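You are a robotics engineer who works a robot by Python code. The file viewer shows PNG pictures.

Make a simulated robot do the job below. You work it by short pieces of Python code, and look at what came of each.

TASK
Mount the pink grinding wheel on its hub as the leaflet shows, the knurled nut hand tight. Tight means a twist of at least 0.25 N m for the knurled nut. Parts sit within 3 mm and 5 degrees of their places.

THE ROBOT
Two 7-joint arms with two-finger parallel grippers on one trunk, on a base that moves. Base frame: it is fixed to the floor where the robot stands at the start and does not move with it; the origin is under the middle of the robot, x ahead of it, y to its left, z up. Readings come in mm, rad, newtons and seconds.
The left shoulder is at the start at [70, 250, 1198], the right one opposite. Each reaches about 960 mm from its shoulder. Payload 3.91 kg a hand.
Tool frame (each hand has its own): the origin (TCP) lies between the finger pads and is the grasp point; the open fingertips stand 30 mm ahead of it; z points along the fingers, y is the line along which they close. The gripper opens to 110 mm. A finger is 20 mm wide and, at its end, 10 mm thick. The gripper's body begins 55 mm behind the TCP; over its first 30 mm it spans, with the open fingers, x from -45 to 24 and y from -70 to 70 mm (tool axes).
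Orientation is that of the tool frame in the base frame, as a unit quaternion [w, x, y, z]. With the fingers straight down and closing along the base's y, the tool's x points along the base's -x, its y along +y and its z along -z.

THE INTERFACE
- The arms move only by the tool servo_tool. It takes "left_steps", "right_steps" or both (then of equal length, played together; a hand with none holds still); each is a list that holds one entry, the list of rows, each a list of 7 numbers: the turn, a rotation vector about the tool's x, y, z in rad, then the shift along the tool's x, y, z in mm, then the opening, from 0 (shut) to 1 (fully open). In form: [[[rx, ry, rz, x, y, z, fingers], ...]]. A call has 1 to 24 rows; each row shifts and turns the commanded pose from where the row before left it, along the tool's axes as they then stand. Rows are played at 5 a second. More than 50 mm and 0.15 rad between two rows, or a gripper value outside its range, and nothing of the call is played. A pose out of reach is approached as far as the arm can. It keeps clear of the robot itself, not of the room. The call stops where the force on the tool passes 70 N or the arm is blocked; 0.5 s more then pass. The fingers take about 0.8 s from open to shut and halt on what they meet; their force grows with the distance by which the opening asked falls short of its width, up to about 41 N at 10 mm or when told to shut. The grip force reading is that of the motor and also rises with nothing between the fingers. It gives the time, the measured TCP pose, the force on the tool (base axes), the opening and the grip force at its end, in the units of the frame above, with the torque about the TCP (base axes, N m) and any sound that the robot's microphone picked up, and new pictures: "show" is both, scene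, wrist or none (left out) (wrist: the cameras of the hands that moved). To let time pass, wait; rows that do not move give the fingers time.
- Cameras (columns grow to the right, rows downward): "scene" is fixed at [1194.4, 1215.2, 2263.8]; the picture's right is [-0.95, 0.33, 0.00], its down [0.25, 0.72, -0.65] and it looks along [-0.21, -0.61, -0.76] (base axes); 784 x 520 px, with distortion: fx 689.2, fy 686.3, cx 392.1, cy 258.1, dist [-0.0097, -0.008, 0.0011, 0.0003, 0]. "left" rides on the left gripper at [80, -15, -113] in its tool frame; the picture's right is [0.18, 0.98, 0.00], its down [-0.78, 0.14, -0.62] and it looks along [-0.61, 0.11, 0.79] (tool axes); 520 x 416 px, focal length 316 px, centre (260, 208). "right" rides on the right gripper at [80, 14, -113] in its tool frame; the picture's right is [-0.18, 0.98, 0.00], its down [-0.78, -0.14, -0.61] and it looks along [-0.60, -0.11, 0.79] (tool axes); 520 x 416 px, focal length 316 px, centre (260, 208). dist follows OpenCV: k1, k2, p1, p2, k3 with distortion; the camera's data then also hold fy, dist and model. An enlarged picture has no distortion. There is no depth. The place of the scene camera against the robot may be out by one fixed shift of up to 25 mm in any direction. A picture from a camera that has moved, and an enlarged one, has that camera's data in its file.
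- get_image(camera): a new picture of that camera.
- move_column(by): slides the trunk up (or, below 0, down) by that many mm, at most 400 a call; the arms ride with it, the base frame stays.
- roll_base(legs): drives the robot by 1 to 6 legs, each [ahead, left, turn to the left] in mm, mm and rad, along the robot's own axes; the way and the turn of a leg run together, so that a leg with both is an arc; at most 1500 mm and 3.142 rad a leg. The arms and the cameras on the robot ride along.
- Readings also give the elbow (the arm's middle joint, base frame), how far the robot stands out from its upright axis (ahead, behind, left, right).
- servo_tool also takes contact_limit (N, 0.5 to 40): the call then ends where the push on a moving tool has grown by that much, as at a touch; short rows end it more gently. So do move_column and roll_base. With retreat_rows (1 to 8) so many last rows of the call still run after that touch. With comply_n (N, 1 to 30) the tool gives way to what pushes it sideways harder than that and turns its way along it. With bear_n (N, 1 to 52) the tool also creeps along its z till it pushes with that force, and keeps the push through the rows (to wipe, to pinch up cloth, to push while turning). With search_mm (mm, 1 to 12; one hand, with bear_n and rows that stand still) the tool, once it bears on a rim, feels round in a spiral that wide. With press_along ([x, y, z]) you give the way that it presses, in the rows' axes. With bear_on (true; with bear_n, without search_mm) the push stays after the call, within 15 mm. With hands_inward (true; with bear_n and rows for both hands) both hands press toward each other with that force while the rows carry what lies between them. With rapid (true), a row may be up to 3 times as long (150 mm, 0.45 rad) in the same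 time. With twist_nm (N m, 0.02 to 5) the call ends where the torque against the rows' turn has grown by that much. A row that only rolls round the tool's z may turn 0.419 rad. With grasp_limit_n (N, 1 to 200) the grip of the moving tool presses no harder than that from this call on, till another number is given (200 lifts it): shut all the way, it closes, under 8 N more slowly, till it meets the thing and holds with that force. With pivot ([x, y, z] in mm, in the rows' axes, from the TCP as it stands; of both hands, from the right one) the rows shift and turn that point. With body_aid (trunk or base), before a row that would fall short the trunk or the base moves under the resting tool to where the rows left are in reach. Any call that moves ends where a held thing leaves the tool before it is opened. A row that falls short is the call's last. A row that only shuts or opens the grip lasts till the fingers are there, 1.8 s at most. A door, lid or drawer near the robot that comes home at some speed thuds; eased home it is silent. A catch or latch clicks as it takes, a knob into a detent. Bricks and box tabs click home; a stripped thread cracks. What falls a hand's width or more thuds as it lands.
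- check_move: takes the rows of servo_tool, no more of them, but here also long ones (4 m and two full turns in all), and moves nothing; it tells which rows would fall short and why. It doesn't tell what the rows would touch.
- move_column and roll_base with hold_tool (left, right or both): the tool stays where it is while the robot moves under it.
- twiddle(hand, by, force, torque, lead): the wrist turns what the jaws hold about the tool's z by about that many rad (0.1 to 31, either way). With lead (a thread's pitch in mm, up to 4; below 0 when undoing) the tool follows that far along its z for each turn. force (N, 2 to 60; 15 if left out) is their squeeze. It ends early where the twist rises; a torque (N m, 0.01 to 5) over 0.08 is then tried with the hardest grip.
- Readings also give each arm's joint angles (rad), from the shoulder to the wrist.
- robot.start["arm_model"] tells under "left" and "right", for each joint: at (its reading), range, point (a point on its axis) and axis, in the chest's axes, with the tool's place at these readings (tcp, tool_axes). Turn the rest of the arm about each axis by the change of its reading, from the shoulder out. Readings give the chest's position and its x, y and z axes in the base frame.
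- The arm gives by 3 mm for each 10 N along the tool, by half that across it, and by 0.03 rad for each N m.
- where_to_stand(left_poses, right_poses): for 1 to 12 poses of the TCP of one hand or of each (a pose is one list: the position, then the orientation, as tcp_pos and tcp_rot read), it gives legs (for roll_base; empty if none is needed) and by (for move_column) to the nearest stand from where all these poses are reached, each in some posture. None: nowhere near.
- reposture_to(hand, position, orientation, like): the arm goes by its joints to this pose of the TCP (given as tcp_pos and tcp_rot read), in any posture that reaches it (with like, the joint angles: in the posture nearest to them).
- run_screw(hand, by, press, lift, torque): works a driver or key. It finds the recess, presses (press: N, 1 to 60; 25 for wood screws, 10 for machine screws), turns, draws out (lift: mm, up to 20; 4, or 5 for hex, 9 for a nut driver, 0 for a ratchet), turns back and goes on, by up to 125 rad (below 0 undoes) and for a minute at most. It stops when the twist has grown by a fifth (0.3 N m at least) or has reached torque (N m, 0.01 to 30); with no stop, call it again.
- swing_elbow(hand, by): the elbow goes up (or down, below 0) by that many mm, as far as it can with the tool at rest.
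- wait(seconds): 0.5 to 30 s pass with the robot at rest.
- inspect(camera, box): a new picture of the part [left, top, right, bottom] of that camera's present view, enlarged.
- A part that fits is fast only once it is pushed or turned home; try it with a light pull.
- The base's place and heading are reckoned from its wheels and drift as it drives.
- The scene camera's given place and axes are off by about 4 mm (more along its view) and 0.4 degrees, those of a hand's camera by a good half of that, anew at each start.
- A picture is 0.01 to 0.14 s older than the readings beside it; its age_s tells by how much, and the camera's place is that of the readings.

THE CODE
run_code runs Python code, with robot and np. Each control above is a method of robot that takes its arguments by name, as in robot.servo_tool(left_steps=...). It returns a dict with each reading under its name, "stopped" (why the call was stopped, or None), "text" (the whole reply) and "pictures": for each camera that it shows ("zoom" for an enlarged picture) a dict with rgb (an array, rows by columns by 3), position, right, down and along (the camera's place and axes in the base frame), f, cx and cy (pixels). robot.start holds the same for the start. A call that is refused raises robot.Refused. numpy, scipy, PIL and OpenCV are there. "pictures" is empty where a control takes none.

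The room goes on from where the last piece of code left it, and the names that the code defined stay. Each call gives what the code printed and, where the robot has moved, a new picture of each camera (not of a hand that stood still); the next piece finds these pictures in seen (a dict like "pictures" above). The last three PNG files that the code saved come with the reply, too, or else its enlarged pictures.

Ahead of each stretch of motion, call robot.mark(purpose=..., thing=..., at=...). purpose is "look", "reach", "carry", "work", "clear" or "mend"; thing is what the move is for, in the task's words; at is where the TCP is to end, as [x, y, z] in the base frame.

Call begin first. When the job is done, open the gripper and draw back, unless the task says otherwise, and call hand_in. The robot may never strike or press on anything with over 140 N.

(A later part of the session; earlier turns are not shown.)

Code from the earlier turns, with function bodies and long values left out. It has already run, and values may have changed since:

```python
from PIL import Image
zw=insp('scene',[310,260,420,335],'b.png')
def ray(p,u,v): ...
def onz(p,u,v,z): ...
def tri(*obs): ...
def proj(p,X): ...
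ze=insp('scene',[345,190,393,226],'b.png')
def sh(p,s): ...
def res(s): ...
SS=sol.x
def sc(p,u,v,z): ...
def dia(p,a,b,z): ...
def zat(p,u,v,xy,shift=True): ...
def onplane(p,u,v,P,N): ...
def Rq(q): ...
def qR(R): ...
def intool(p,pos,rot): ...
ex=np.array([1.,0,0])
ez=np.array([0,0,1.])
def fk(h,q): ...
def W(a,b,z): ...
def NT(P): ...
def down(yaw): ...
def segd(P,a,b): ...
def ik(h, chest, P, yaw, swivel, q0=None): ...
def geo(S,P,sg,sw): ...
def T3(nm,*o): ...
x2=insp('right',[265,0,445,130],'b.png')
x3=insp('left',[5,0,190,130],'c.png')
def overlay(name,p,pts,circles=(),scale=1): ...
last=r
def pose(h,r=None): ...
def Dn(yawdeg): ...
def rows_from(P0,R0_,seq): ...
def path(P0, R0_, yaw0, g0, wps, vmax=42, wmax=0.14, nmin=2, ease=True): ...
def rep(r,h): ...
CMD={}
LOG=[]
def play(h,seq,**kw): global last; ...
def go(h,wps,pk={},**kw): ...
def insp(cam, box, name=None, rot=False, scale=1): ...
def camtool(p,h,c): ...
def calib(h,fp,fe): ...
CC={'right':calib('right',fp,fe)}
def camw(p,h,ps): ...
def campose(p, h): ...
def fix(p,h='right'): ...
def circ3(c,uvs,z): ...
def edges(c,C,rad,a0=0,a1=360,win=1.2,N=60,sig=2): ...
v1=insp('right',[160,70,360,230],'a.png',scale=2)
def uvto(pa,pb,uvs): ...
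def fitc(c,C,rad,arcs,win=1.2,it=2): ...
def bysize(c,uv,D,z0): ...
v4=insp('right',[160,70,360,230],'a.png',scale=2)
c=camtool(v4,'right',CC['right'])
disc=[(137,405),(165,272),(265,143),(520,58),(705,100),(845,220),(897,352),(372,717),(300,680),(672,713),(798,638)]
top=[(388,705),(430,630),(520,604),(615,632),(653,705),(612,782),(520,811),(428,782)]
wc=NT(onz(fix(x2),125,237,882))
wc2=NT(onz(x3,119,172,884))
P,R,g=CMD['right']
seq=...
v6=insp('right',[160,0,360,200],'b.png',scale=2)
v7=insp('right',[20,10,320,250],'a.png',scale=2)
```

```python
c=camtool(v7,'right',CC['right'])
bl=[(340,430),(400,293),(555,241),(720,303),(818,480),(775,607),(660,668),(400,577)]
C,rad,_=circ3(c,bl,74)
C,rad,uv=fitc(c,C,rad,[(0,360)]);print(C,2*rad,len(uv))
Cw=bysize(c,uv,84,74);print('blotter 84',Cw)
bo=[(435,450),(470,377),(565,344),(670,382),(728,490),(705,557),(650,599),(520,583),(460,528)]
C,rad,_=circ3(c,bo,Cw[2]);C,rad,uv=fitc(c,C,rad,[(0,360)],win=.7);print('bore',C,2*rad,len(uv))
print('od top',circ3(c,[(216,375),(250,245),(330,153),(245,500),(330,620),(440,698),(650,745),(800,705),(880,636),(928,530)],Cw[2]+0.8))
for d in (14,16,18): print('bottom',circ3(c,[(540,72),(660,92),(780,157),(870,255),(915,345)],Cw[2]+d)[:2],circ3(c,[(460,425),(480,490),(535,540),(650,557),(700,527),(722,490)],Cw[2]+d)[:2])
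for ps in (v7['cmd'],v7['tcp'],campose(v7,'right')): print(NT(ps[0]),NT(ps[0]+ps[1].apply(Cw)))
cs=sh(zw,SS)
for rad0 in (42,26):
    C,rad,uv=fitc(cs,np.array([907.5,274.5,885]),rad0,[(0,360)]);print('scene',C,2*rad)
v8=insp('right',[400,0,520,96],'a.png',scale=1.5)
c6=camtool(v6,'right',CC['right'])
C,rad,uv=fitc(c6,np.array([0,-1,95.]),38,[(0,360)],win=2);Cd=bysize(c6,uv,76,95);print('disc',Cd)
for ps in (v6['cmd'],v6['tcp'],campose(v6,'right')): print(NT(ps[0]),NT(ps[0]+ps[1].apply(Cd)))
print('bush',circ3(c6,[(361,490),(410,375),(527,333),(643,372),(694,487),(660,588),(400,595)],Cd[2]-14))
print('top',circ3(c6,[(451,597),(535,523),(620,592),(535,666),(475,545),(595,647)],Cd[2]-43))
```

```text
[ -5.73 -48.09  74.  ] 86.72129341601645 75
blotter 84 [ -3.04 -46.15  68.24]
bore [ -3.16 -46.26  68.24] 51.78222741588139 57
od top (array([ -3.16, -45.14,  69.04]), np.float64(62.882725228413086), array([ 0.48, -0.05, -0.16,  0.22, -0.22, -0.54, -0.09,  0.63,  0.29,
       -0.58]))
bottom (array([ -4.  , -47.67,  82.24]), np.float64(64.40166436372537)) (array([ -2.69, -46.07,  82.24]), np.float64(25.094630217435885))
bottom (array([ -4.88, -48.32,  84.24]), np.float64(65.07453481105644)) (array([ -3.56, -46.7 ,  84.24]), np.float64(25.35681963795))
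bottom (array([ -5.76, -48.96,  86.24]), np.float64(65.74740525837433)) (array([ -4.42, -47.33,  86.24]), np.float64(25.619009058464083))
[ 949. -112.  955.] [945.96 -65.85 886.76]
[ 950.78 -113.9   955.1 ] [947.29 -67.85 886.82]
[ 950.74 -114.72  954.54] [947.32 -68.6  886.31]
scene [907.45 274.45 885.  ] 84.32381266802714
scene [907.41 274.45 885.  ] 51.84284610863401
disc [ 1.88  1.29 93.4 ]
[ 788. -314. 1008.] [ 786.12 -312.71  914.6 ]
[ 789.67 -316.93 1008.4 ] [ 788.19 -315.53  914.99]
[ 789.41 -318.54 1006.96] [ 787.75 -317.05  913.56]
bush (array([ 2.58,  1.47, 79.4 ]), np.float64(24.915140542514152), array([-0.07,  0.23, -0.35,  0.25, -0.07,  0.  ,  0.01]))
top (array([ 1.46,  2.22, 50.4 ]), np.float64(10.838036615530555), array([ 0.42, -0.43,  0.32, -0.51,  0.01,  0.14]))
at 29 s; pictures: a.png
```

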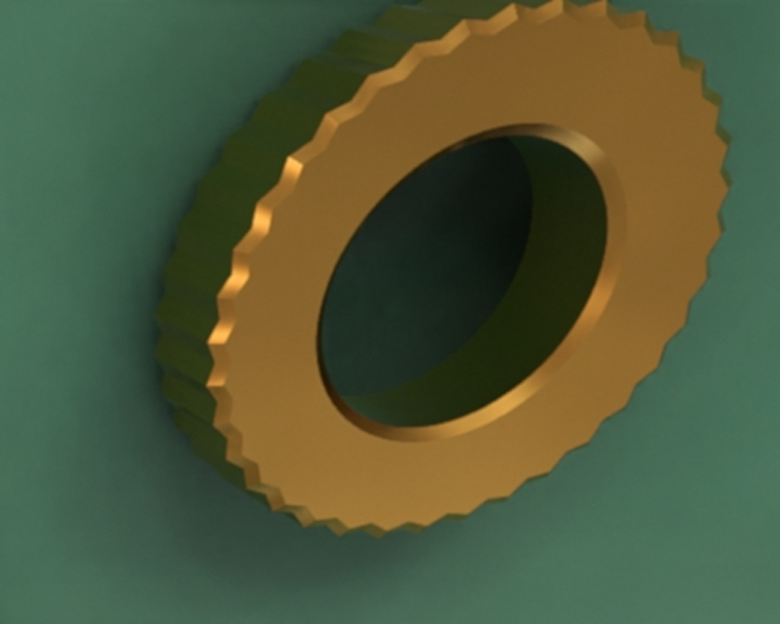

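```python
r=go('right',[(946,-108.8,925,-180,58),(946,-108.8,908.5,-180,56)],pk=dict(vmax=18))
v9=insp('right',[0,20,300,260],'a.png',scale=2)
c=camtool(v9,'right',CC['right'])
C,rad,uv=fitc(c,np.array([0,-43,22.]),42,[(0,360)],win=3,it=3);print(C,2*rad,len(uv));print(bysize(c,uv,84,22))
overlay('a.png',c,[],[(C,rad)])
print(NT(campose(v9,'right')[0]))
s=insp('scene',[335,270,425,335],'c.png')
```

```text
right t 29.8 stop None NT [ 946.12 -109.86  911.2 ] yaw -179.7 tilt [-6.6 -2.9] gap 56.4 grip 0.1 F [0.26 0.11 0.5 ] M [ 0.03 -0.01  0.01] 
   elbow [ 670. -327. 1227.] forearm clear 53 q [0.953, 0.08, -1.339, 0.777, -2.133, 1.255, 0.71] chest z 1457.2
   meas-cmd [ 0.12 -1.06  2.7 ] [-2.84  6.63  5.31]
["right joints allow a turn about the tool's z of: [2.443, -3.665]"]
[  1.27 -41.69  22.  ] 83.71515100265948 73
[  1.   -41.87  22.43]
[ 945.62 -109.81  908.94]
at 30 s; pictures: scene, right, a.png, c.png
```

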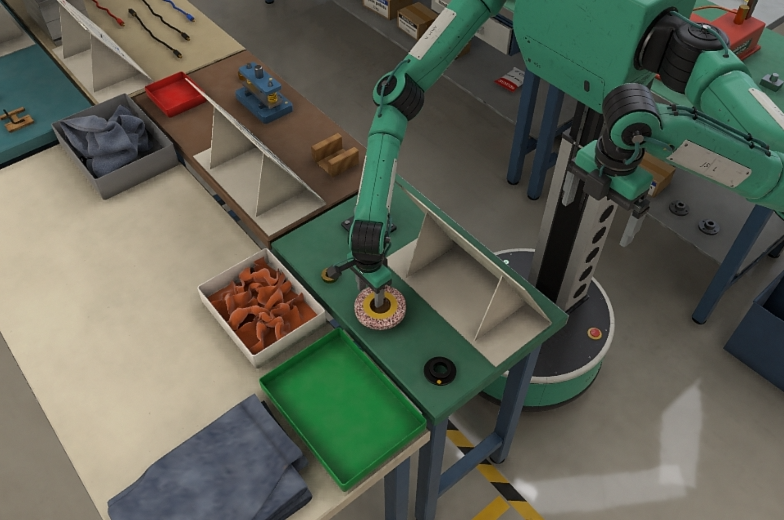

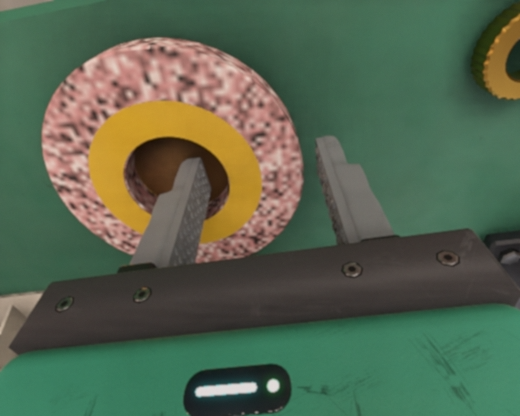

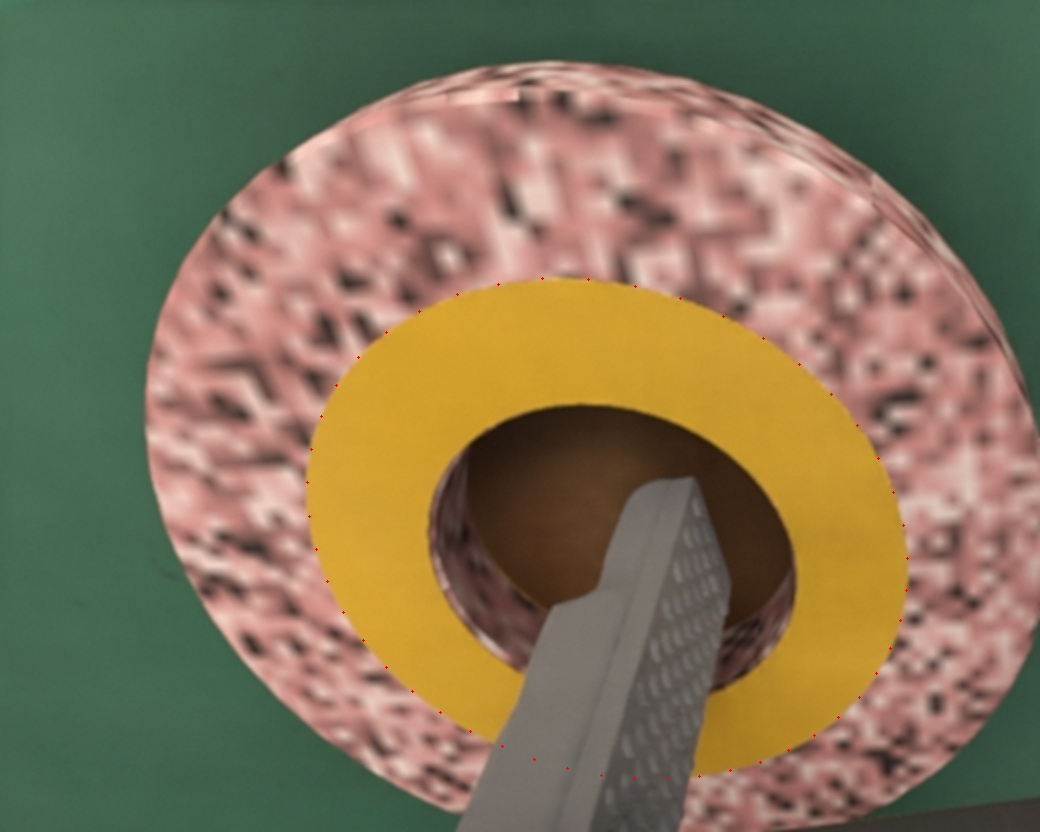

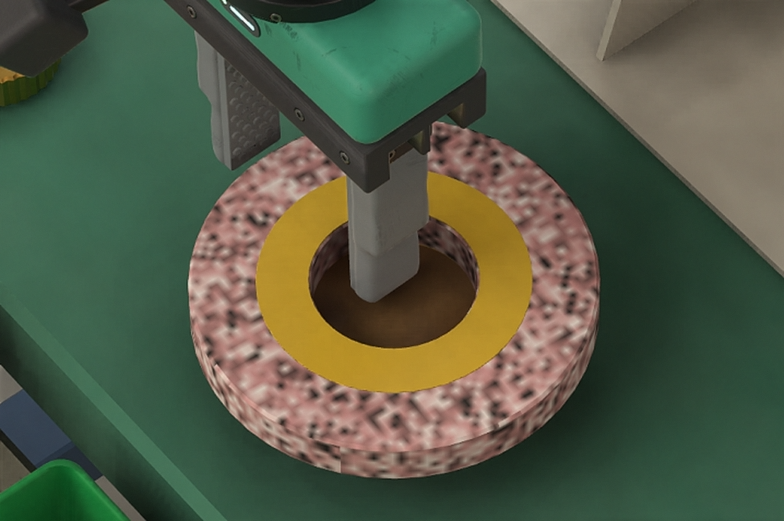

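```python
P,R,g=CMD['right'];P=P+R.apply([0.8,1.0,0.4])
r=play('right',[(P,R,47/110),(P,R,41/110),(P,R,0),(P,R,0)],grasp_limit_n=200)
def wheel_in_hand(name):
    v=insp('right',[0,20,300,260],name,scale=2);c=camtool(v,'right',CC['right'])
    C,rad,uv=fitc(c,np.array([0,-43,22.]),42,[(0,360)],win=3,it=3);print(C,2*rad,len(uv),bysize(c,uv,84,22))
    return v
u1=wheel_in_hand('a.png')
if 33<last['right_finger_gap']<41:
    robot.mark(purpose="carry", thing="pink grinding wheel", at=W(744,-314,960).round().tolist())
    r=play('right',[(P+dz*ez,R,0) for dz in (3,10,20,30)])
    u2=wheel_in_hand('b.png')
s=insp('scene',[335,260,425,325],'c.png')
```

```text
right t 31.1 stop None NT [ 947.78 -111.13  910.1 ] yaw -179.81 tilt [-3.6  2.7] gap 38.3 grip 40.9 F [0.12 0.6  0.2 ] M [-0.06  0.06 -0.03] 
   elbow [ 670. -327. 1230.] forearm clear 54 q [0.951, 0.082, -1.335, 0.77, -2.131, 1.25, 0.703] chest z 1457.2
   meas-cmd [ 0.98 -1.33  2.  ] [2.7  3.57 3.35]
["right joints allow a turn about the tool's z of: [2.443, -3.665]"]
[ -1.25 -43.9   22.  ] 84.37176336073307 74 [ -0.88 -43.65  21.43]
right t 32.4 stop None NT [ 947.51 -110.71  939.3 ] yaw -179.81 tilt [-2.3 -1.6] gap 38.1 grip 40.6 F [-0.5  -0.45 -4.8 ] M [-0.16 -0.02  0.01] 
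   elbow [ 673. -344. 1238.] forearm clear 73 q [0.976, 0.122, -1.333, 0.876, -2.128, 1.309, 0.754] chest z 1457.2
   meas-cmd [ 0.71 -0.91  1.2 ] [-1.6   2.33  3.35]
["right joints allow a turn about the tool's z of: [2.443, -3.665]"]
[ -1.25 -43.91  22.  ] 84.36111283692095 73 [ -0.9  -43.66  21.45]
at 32 s; pictures: scene, right, a.png, b.png, c.png
```

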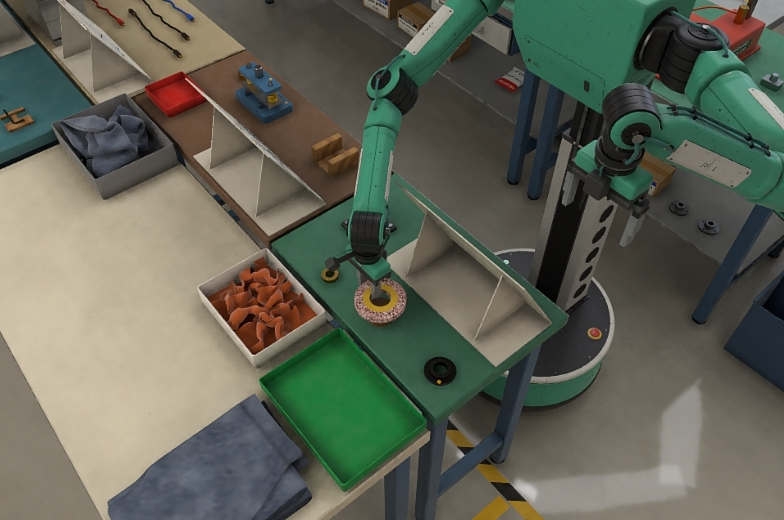

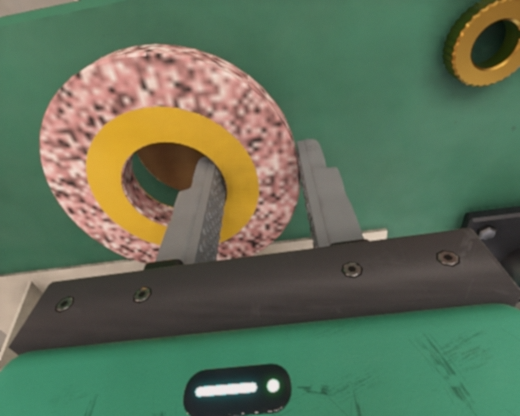

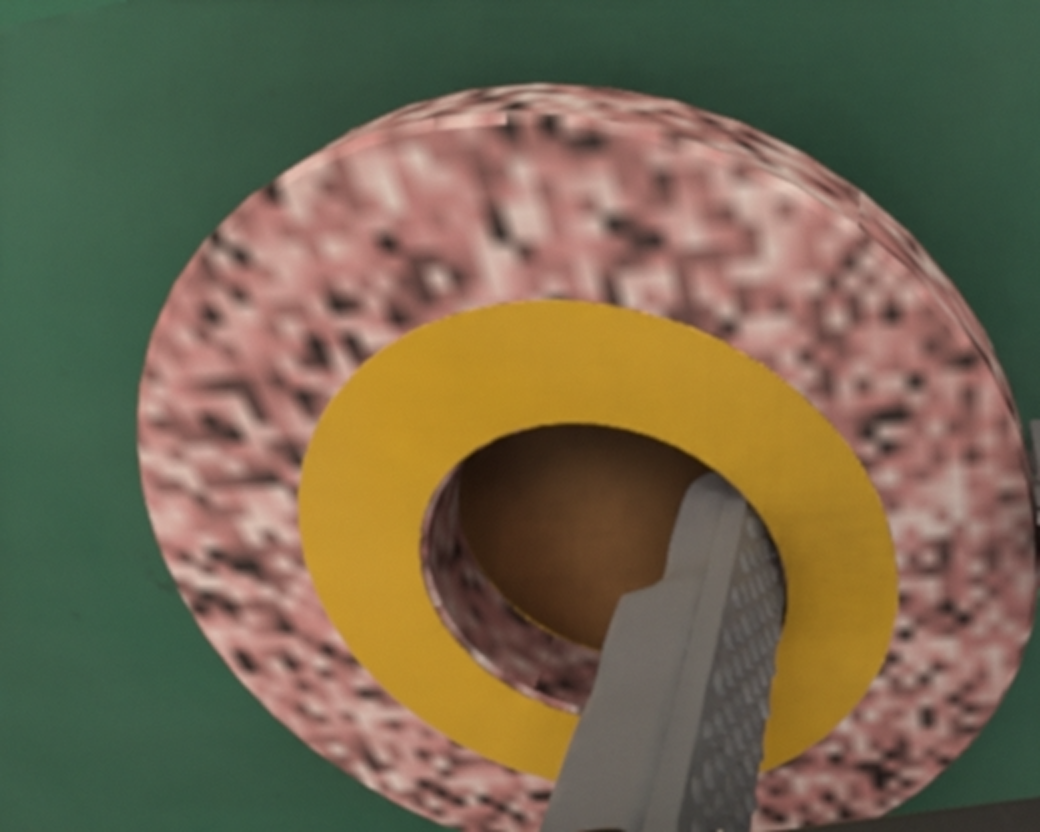

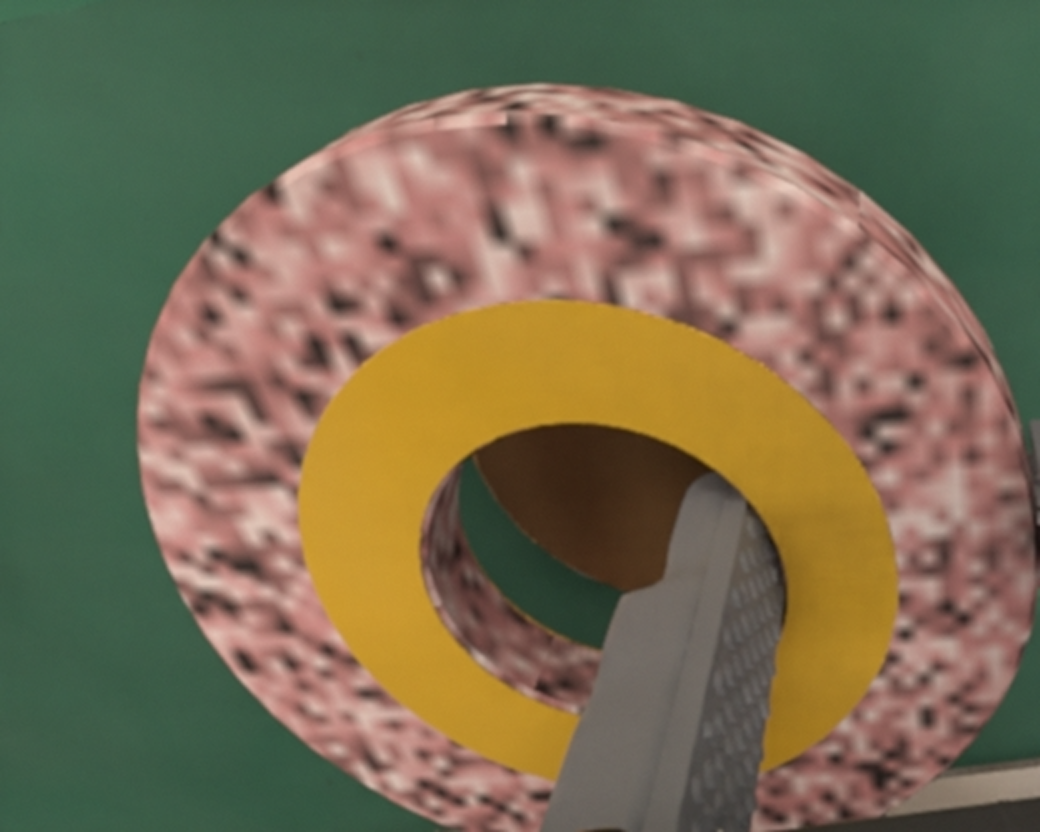

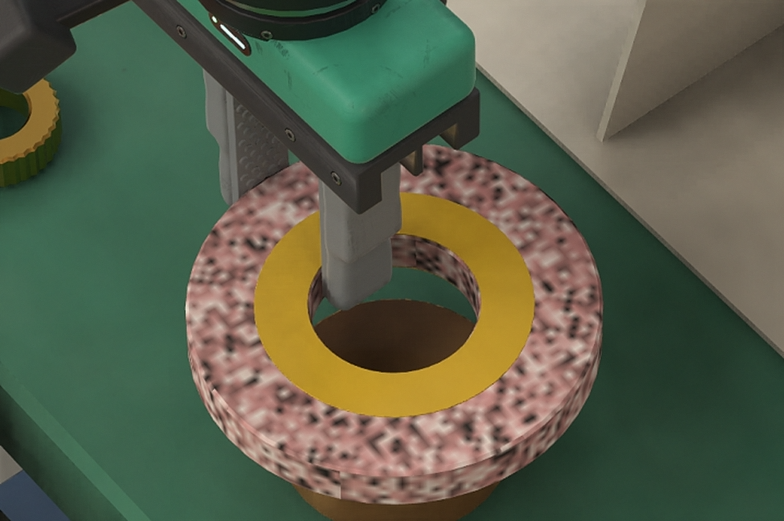

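```python
r=go('right',[(944,-140,975,-186,0),(915,-245,1018,-210,0),(820,-318,1030,-248,0),(748,-315.3,1016,-269,0),(743.2,-314.9,1004,-270.7,0)],pk=dict(vmax=28,wmax=0.11))
u3=insp('right',[0,0,320,256],'a.png',scale=2)
u4=insp('right',[110,120,240,224],'b.png',scale=2)
s3=insp('scene',[330,165,420,235],'c.png')
```

```text
right t 37.1 stop None NT [ 743.97 -316.83 1004.6 ] yaw 89.35 tilt [-2.8  0.5] gap 38.1 grip 41.0 F [ 0.63 -0.03 -3.9 ] M [ 0.01  0.16 -0.01] 
   elbow [ 505. -599. 1233.] forearm clear 154 q [0.588, 0.841, -1.047, 1.913, -2.229, 1.51, 2.503] chest z 1457.2
   meas-cmd [ 0.77 -1.93  0.6 ] [0.53 2.78 0.89]
["right joints allow a turn about the tool's z of: [1.047, -5.76]"]
at 37 s; pictures: scene, right, a.png, b.png, c.png
```

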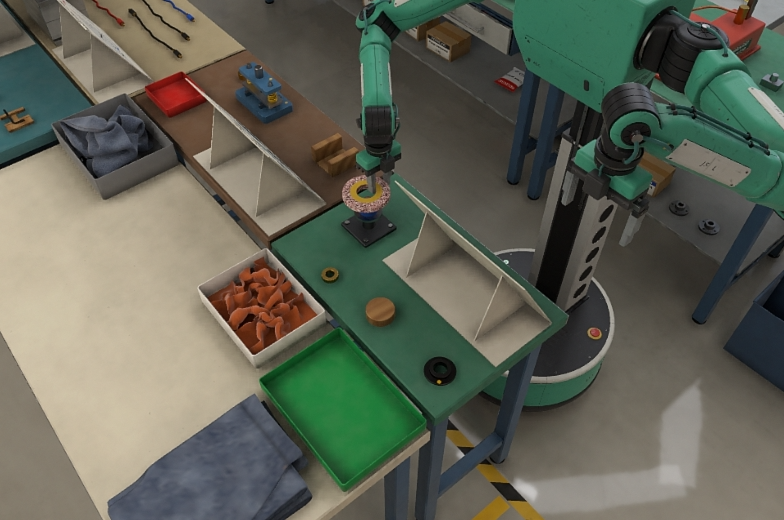

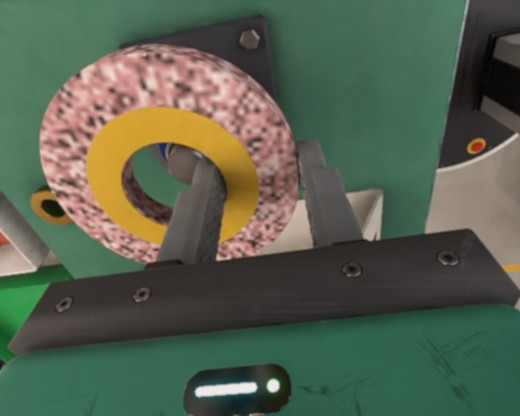

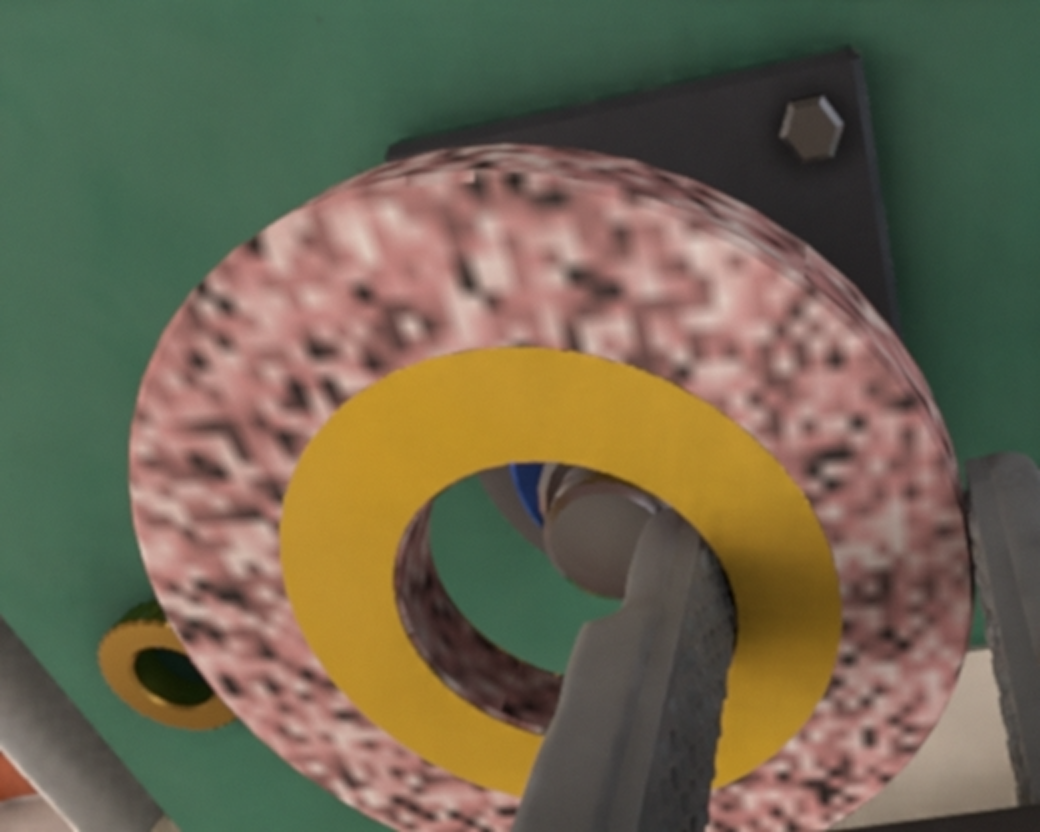

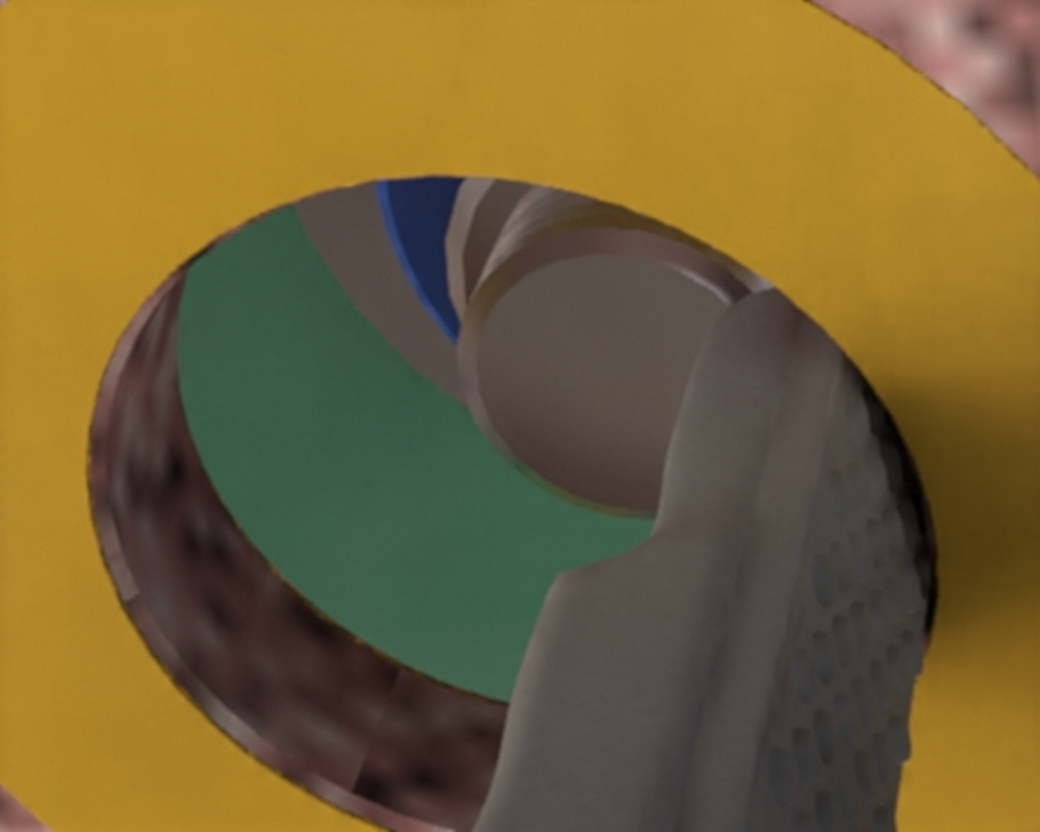

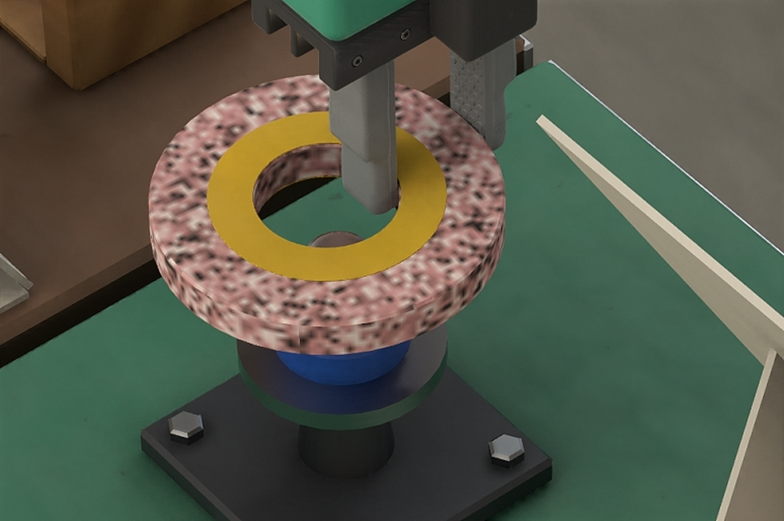

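```python
c=camtool(u3,'right',CC['right'])
C,rad,uv=fitc(c,np.array([-1,-43.7,21.5]),42,[(0,360)]);Cw=bysize(c,uv,84,22);print('wheel',Cw)
c4=camtool(u4,'right',CC['right'])
top=[(476,360),(500,297),(550,262),(605,254),(675,269),(722,300),(495,425),(560,490),(650,513)]
for z in (45,47,49): print(circ3(c4,top,z))
for z in (140,142,144): print('bolt',onz(c,811,129,z)+[-42,-42,0])
# scene: hub axis
cs=sh(ze,SS)
Cd,rad,uv=fitc(cs,np.array([846.7,-9.55,917.5]),38,[(-110,130)],win=1);print('scene disc',Cd,2*rad,len(uv))
Ct,rt,e=circ3(cs,[(317,131),(375,90),(432,129),(375,170),(335,101),(415,158)],960.5);print('scene top',Ct,rt,e)
HUBS=Ct.copy()
cs3=sh(s3,SS)
C,rad,_=circ3(cs3,[(207,198),(250,130),(446,190),(410,255),(328,281),(245,259)],986)
Cs,rad,uvs=fitc(cs3,C,rad,[(0,360)],win=1);print('scene blotter',Cs,2*rad)
def offset(h,ctool,Ctop_tool,Cpart_tool,cscene,Cpart_scene):
    # vector from the held part's centre to the spindle top, base axes
    R=CMD[h][1]
    d1=R.apply(Ctop_tool-ctool['position']);d1/=np.linalg.norm(d1);o1=R.apply(Ctop_tool-Cpart_tool)
    d2=Cpart_scene-cscene['position'];d2/=np.linalg.norm(d2);o2=HUBS-Cpart_scene
    M1=np.eye(3)-np.outer(d1,d1);M2=np.eye(3)-np.outer(d2,d2)
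    X=np.linalg.solve(M1+M2,M1@o1+M2@o2);print('offset NT',NT(X),'miss',np.linalg.norm(M1@(X-o1)).round(2),'hand ray',NT(o1),NT(d1),'scene ray',NT(o2),NT(d2));return X
offset('right',c4,circ3(c4,top,47)[0],Cw,cs3,Cs)
print('finger back',[onplane(c4,u,v,np.array([xx,0,0]),ex) for u,v in [(700,350),(660,520),(550,580),(490,800)] for xx in (10,8)])
```

```text
wheel [ -0.97 -43.72  21.5 ]
(array([ -3.45, -41.82,  45.  ]), np.float64(10.430406235061831), array([-0.03,  0.06,  0.14,  0.04, -0.01, -0.16, -0.22,  0.02,  0.15]))
(array([ -4.54, -42.54,  47.  ]), np.float64(10.565704253322087), array([-0.03,  0.06,  0.14,  0.04, -0.01, -0.17, -0.22,  0.02,  0.15]))
(array([ -5.62, -43.27,  49.  ]), np.float64(10.701002271582349), array([-0.03,  0.07,  0.15,  0.04, -0.01, -0.17, -0.22,  0.02,  0.15]))
bolt [ -3.74 -42.7  140.  ]
bolt [ -4.07 -42.82 142.  ]
bolt [ -4.41 -42.94 144.  ]
scene disc [846.61  -9.98 917.5 ] 75.88323132865158 54
scene top [846.47  -9.68 960.5 ] 10.385446597848764 [ 0.07 -0.15  0.09 -0.13  0.07  0.04]
scene blotter [848.87 -13.66 986.  ] 84.22207250941405
offset NT [ -1.04   3.99 -26.1 ] miss 0.16 hand ray [ -1.13   3.58 -25.5 ] [ 0.31  0.45 -0.84] scene ray [ -0.81   4.58 -25.5 ] [-0.43 -0.57 -0.7 ]
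finger back [array([ 10.  , -28.81,  23.32]), array([  8.  , -30.03,  27.1 ]), array([ 10.  , -28.11,   4.9 ]), array([  8.  , -29.31,   8.15]), array([ 10.  , -33.43,   0.61]), array([  8.  , -34.78,   3.75]), array([ 10.  , -32.56, -17.63]), array([  8.  , -33.89, -15.02])]
at 37 s; pictures: none, as the robot has not moved
```

```python
R=CMD['right'][1]
seq=[(W(*p),R,0) for p in [(742.7,-313,1001),(742.2,-311.1,996),(742.2,-311.1,991),(742.2,-311.1,986),(742.2,-311.1,981),(742.2,-311.1,976),(742.2,-311.1,972),(742.2,-311.1,970)]]
r=play('right',seq,contact_limit=7)
u5=insp('right',[110,120,240,224],'b.png',scale=2)
s4=insp('scene',[330,170,410,230],'c.png')
```

```text
right t 39.1 stop None NT [ 743.55 -312.6   972.2 ] yaw 89.35 tilt [-2.8  0.5] gap 38.1 grip 41.0 F [ 0.39  1.03 -3.6 ] M [ 0.    0.12 -0.01] 
   elbow [ 501. -593. 1219.] forearm clear 136 q [0.557, 0.808, -1.07, 1.85, -2.274, 1.457, 2.489] chest z 1457.2
   meas-cmd [ 1.35 -1.5   2.2 ] [0.53 2.78 0.89]
["right joints allow a turn about the tool's z of: [1.047, -5.76]"]
at 39 s; pictures: scene, right, b.png, c.png
```

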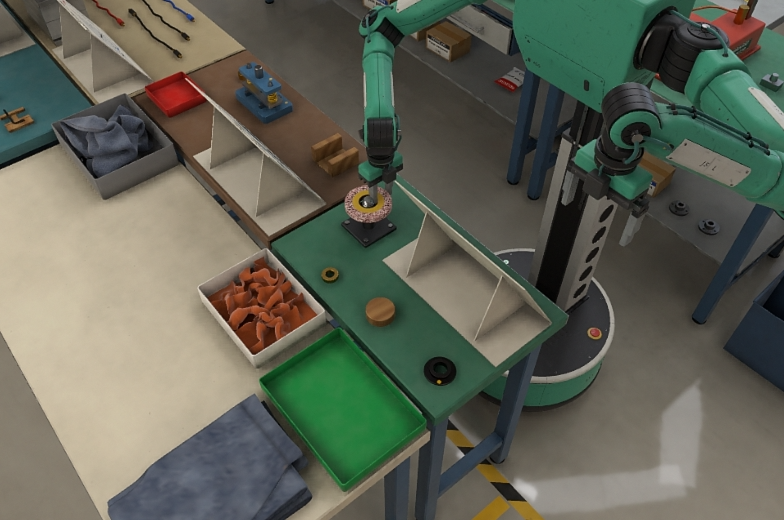

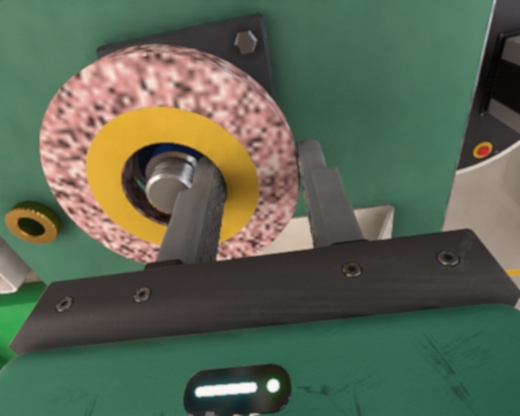

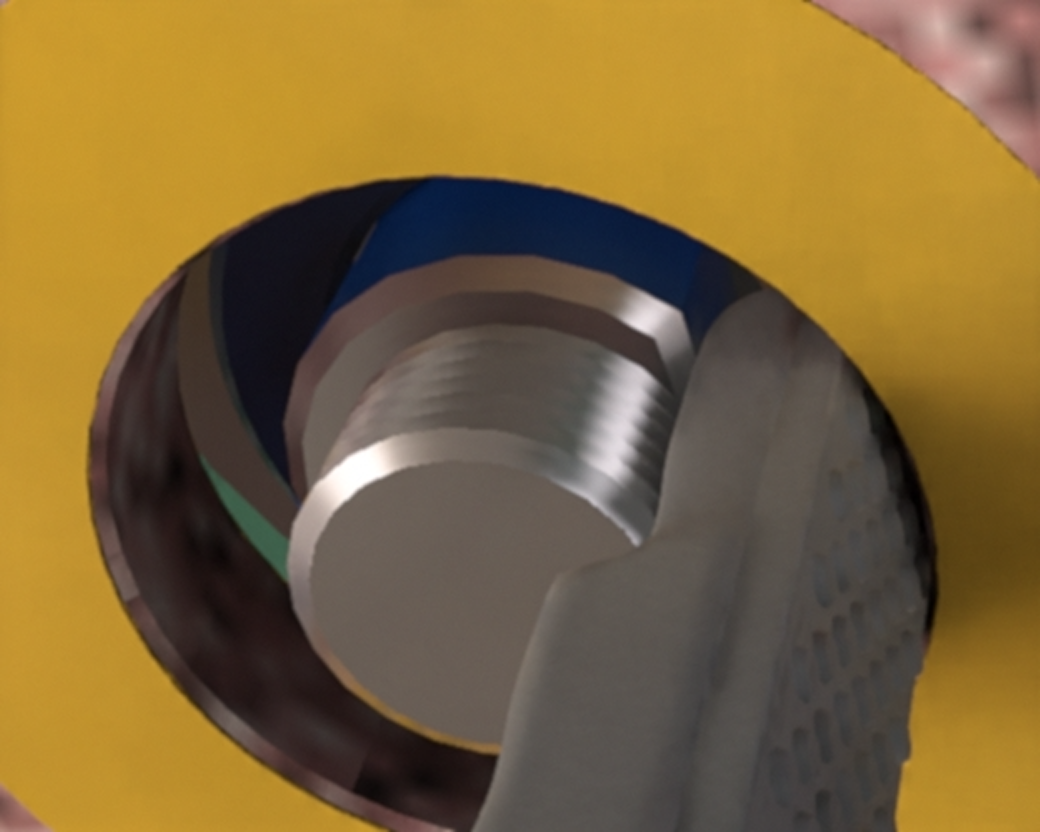

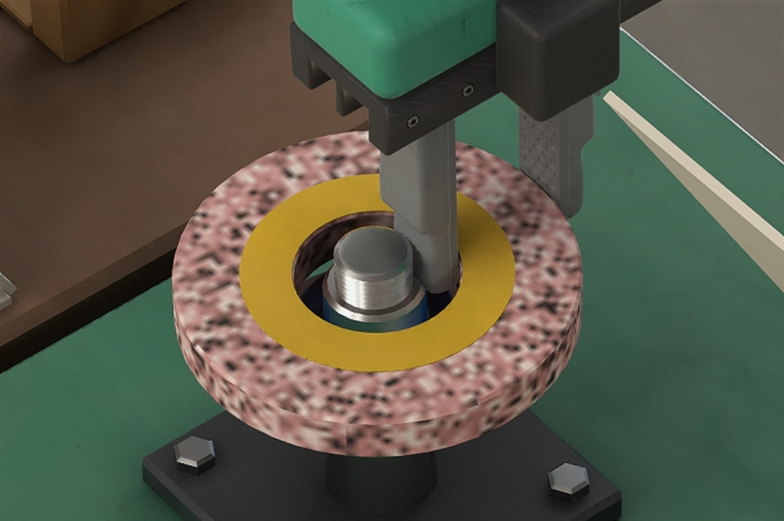

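```python
c5=camtool(u5,'right',CC['right'])
top=[(309,585),(330,520),(390,474),(465,461),(550,478),(615,520),(325,645),(400,714),(495,745)]
print(circ3(c5,top,14))
cs4=sh(s4,SS)
C,rad,_=circ3(cs4,[(240,272),(290,196),(514,265),(475,338),(378,371),(282,345)],952.5)
Cs,rad,uvs=fitc(cs4,C,rad,[(0,360)],win=1);print('scene blotter',Cs,2*rad)
X=offset('right',c5,circ3(c5,top,14)[0],Cw,cs4,Cs)
# bush rim against bore bottom
for u,v in [(210,262),(212,335),(245,425),(288,495)]:
    p=onz(c5,u,v,43);print('bush',p,np.linalg.norm((p-Cw)[:2]).round(2))
for u,v in [(177,340),(200,455),(280,575),(400,670)]:
    p=onz(c5,u,v,37);print('bore',p,np.linalg.norm((p-Cw)[:2]).round(2))
```

```text
(array([ -0.01, -43.47,  14.  ]), np.float64(10.580612605291034), array([ 0.03, -0.11, -0.08, -0.03,  0.09,  0.03,  0.19, -0.05, -0.08]))
scene blotter [845.75  -8.88 952.5 ] 84.21946168482005
offset NT [-0.09 -1.18  7.57] miss 0.27 hand ray [-0.26 -0.97  7.5 ] [ 0.37  0.5  -0.78] scene ray [ 0.39 -1.    8.  ] [-0.42 -0.56 -0.71]
bush [ 11.93 -65.49  43.  ] 25.31
bush [  6.65 -67.66  43.  ] 25.13
bush [ -0.53 -68.35  43.  ] 24.64
bush [ -6.6 -67.7  43. ] 24.63
bore [  9.6  -66.86  37.  ] 25.45
bore [  0.94 -69.08  37.  ] 25.43
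bore [ -9.43 -67.68  37.  ] 25.41
bore [-18.9  -62.46  37.  ] 25.94
at 39 s; pictures: none, as the robot has not moved
```

```python
seq=[(W(*p),R,0) for p in [(742.1,-312.2,969),(742.1,-312.2,967),(742.1,-312.2,965),(742.1,-312.2,963),(742.1,-312.2,961),(742.1,-312.2,959.5)]]
r=play('right',seq,contact_limit=7)
u6=insp('right',[110,120,240,224],'b.png',scale=2)
s5=insp('scene',[330,170,410,230],'c.png')
u7=wheel_in_hand(None)
```

```text
right t 41.1 stop stopped in row 6 (right hand): the force on the tool changed by as much as was asked; the commanded pose now lies on the row's line, as far along as the tool got NT [ 742.92 -313.97  963.  ] yaw 89.35 tilt [-2.8  0.5] gap 38.1 grip 40.8 F [-0.85  1.4  -3.4 ] M [0.02 0.14 0.03] 
   elbow [ 499. -592. 1217.] forearm clear 135 q [0.55, 0.806, -1.072, 1.833, -2.281, 1.442, 2.478] chest z 1457.1
time: 41.1
left_tcp_pos: [634.5, 593.5, 1441.1]
left_tcp_rot: [-0.001, -0.182, 0.983, -0.001]
left_ft_force: [-0.8, -0.5, -0.4]
left_ft_torque: [0.01, 0.01, 0.03]
left_finger_gap: 109.7
left_grip_force: 0.1
left_joint angles: [1.602, 1.094, -1.138, 1.796, 1.696, -2.014, 0.733]
left_elbow: [312.6, 690.2, 1471.1]
right_tcp_pos: [806.1, -26.7, 963.0]
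right_tcp_rot: [0.001, 0.821, -0.571, -0.001]
right_ft_force: [-1.3, 1.0, -3.4]
right_ft_torque: [-0.03, 0.14, 0.03]
right_finger_gap: 38.1
right_grip_force: 40.8
right_joint angles: [0.55, 0.806, -1.072, 1.833, -2.281, 1.442, 2.478]
right_elbow: [677.7, -373.9, 1217.0]
right joints allow a turn about the tool's z of: [1.047, -5.76]
trunk travel left (down, up): [-893.0, 47.0]
robot x, y, heading: [277.4, 36.5, 0.362]
stands out: [593.0, 290.0, 678.0, 610.0]
chest position: [279.2, 40.0, 1457.1]
chest axes: [[0.9336, 0.3584, -0.0034], [-0.3584, 0.9336, -0.0004], [0.003, 0.0016, 1.0]]
stopped in row 6 (right hand): the force on the tool changed by as much as was asked; the commanded pose now lies on the row's line, as far along as the tool got
[ -1.34 -43.95  22.  ] 84.36572349546114 78 [ -0.98 -43.7   21.43]
at 41 s; pictures: scene, right, b.png, c.png
```

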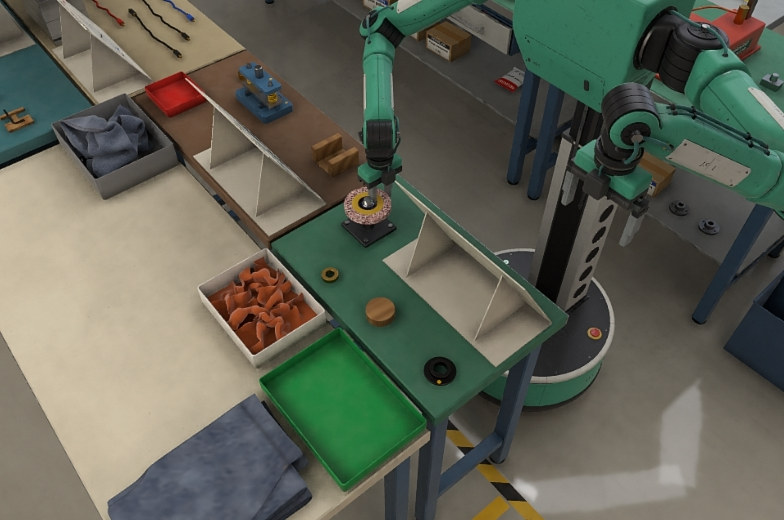

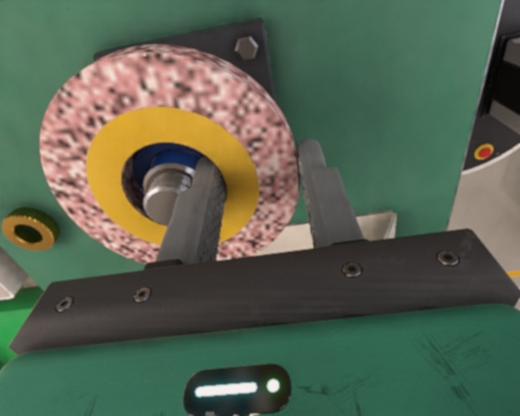

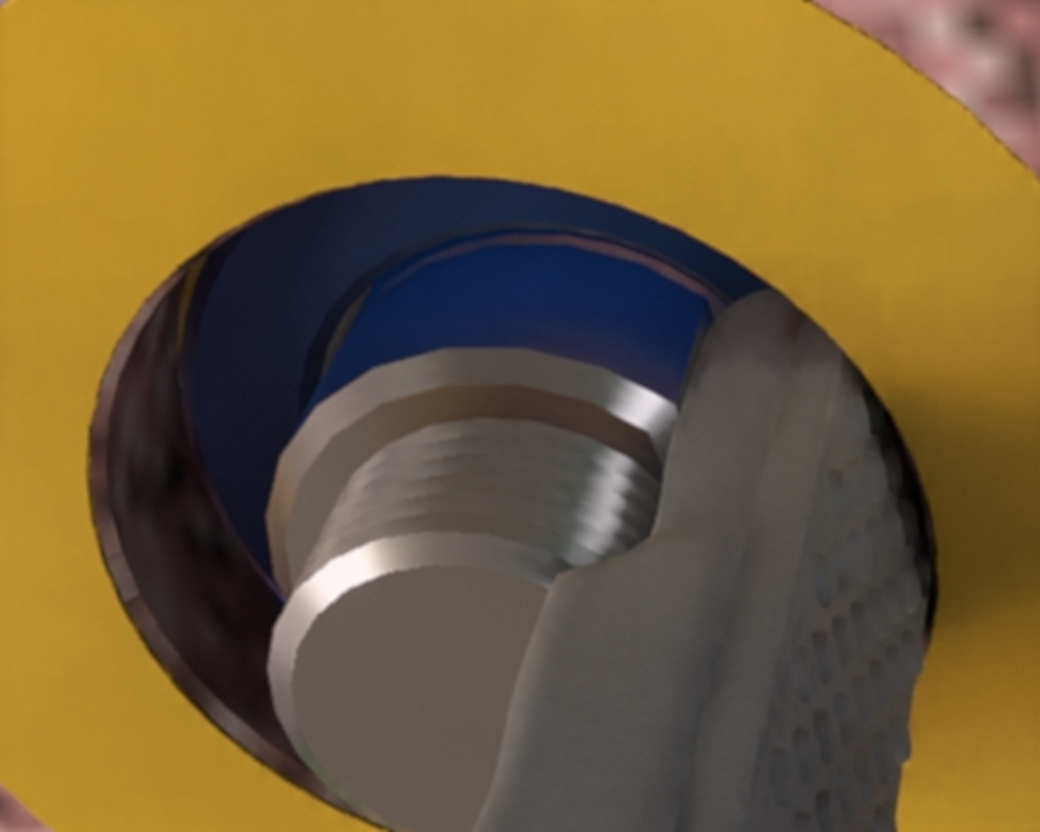

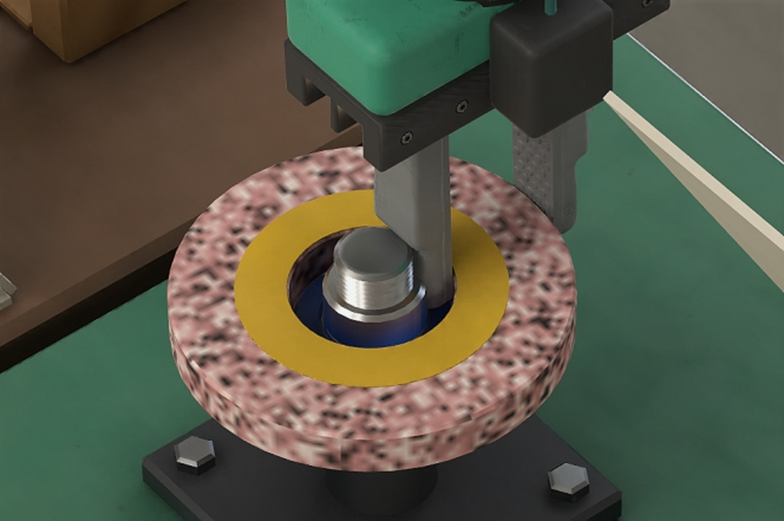

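```python
c6=camtool(u6,'right',CC['right'])
top=[(292,695),(310,635),(365,583),(440,566),(510,573),(550,588),(305,750),(345,803),(385,828)]
for z in (5,7): print(circ3(c6,top,z))
cs5=sh(s5,SS)
C,rad,_=circ3(cs5,[(234,287),(284,211),(509,280),(470,353),(372,386),(276,360)],944)
Cs,rad,uvs=fitc(cs5,C,rad,[(0,360)],win=1);print('scene blotter',Cs,2*rad)
X=offset('right',c6,circ3(c6,top,5)[0],Cw,cs5,Cs)
for z in (33,35,37):
    print(z,'bush inner',circ3(c6,[(300,405),(325,325),(375,268),(450,235),(540,226),(620,243),(700,280)],z)[:2],[np.linalg.norm((onz(c6,u,v,z)-Cw)[:2]).round(2) for u,v in [(180,345),(198,455),(270,575)]])
im=u6['rgb'].astype(float)/255; Image.fromarray((np.clip(im*3.5,0,1)**0.8*255).astype(np.uint8)).save('a.png')
s6=insp('scene',[354,192,382,213]);im=s6['rgb'].astype(float)/255; Image.fromarray((np.clip(im*3,0,1)**0.8*255).astype(np.uint8)).save('b.png')
```

```text
(array([ -1.76, -42.3 ,   5.  ]), np.float64(10.942203916629797), array([-0.06, -0.16,  0.09,  0.08,  0.05, -0.1 ,  0.06,  0.16, -0.11]))
(array([ -3.2 , -43.29,   7.  ]), np.float64(11.133862778671784), array([-0.06, -0.17,  0.09,  0.08,  0.05, -0.1 ,  0.06,  0.16, -0.11]))
scene blotter [847.04 -11.14 944.  ] 84.25564026775226
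offset NT [-0.72  1.15 15.73] miss 0.32 hand ray [-1.36  0.79 16.5 ] [ 0.38  0.54 -0.76] scene ray [-0.    1.57 16.5 ] [-0.42 -0.56 -0.71]
33 bush inner (array([ -1.35, -43.29,  33.  ]), np.float64(16.950224509964062)) [np.float64(24.16), np.float64(23.58), np.float64(23.16)]
35 bush inner (array([ -2.49, -44.1 ,  35.  ]), np.float64(17.188650836422052)) [np.float64(24.67), np.float64(24.54), np.float64(24.58)]
37 bush inner (array([ -3.64, -44.9 ,  37.  ]), np.float64(17.42707716287996)) [np.float64(25.25), np.float64(25.57), np.float64(26.02)]
at 41 s; pictures: a.png, b.png
```

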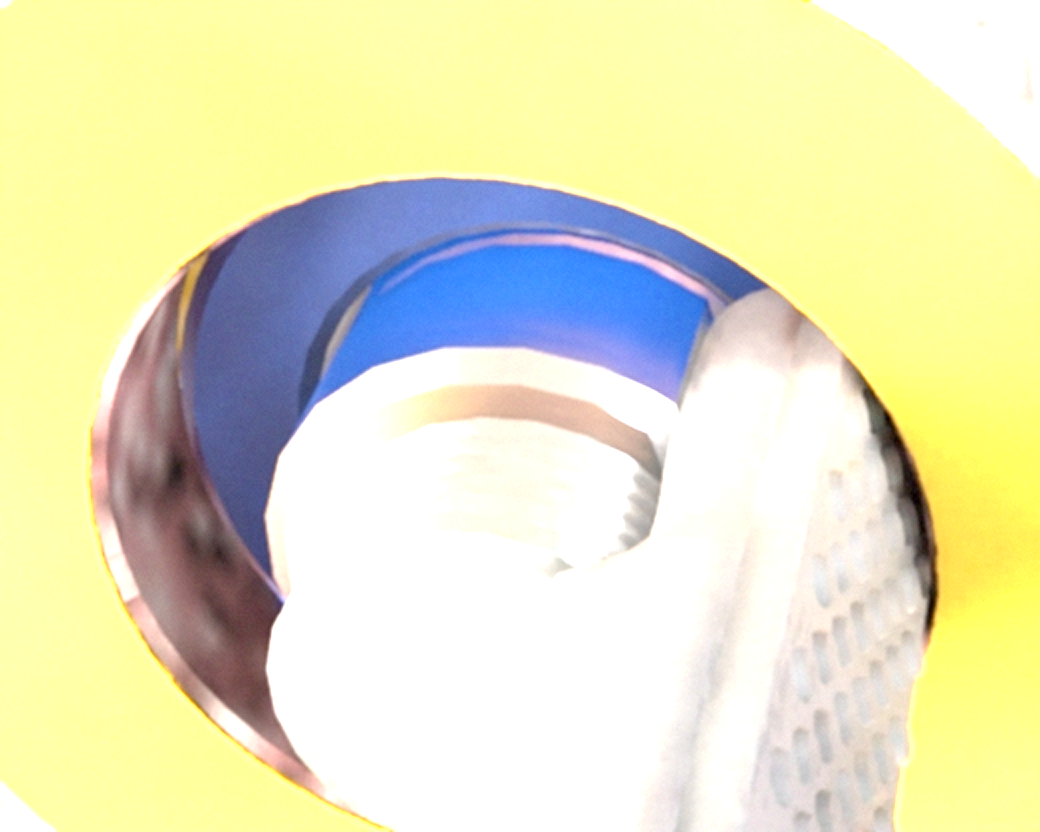

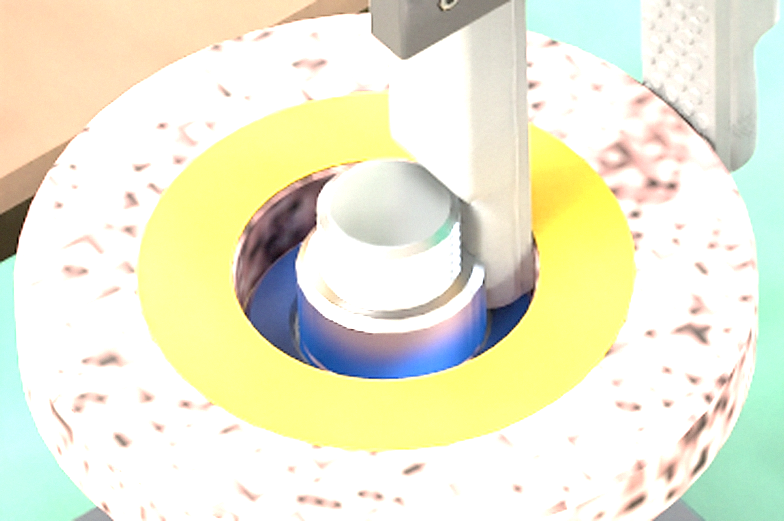

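```python
CMD['right']=[W(742.1,-312.2,961.3),R,0]
seq=[(W(741.6,-311.5,961),R,0),(W(741.0,-311.5,961),R,42.5/110),(W(740.7,-311.5,961),R,42.5/110),(W(740.7,-311.5,961),R,42.5/110)]
r=play('right',seq)
u8=insp('right',[0,20,300,260],'a.png',scale=2)
s7=insp('scene',[330,175,410,235],'c.png')
```

```text
right t 42.2 stop None NT [ 740.84 -312.42  964.  ] yaw 89.35 tilt [-2.8  0.5] gap 42.3 grip 0.0 F [-0.19  0.61  0.  ] M [ 0.   -0.02 -0.02] 
   elbow [ 499. -592. 1217.] forearm clear 135 q [0.548, 0.805, -1.072, 1.838, -2.283, 1.445, 2.484] chest z 1456.1
   meas-cmd [ 0.14 -0.92  3.  ] [0.53 2.78 0.89]
["right joints allow a turn about the tool's z of: [1.047, -5.76]"]
at 42 s; pictures: scene, right, a.png, c.png
```

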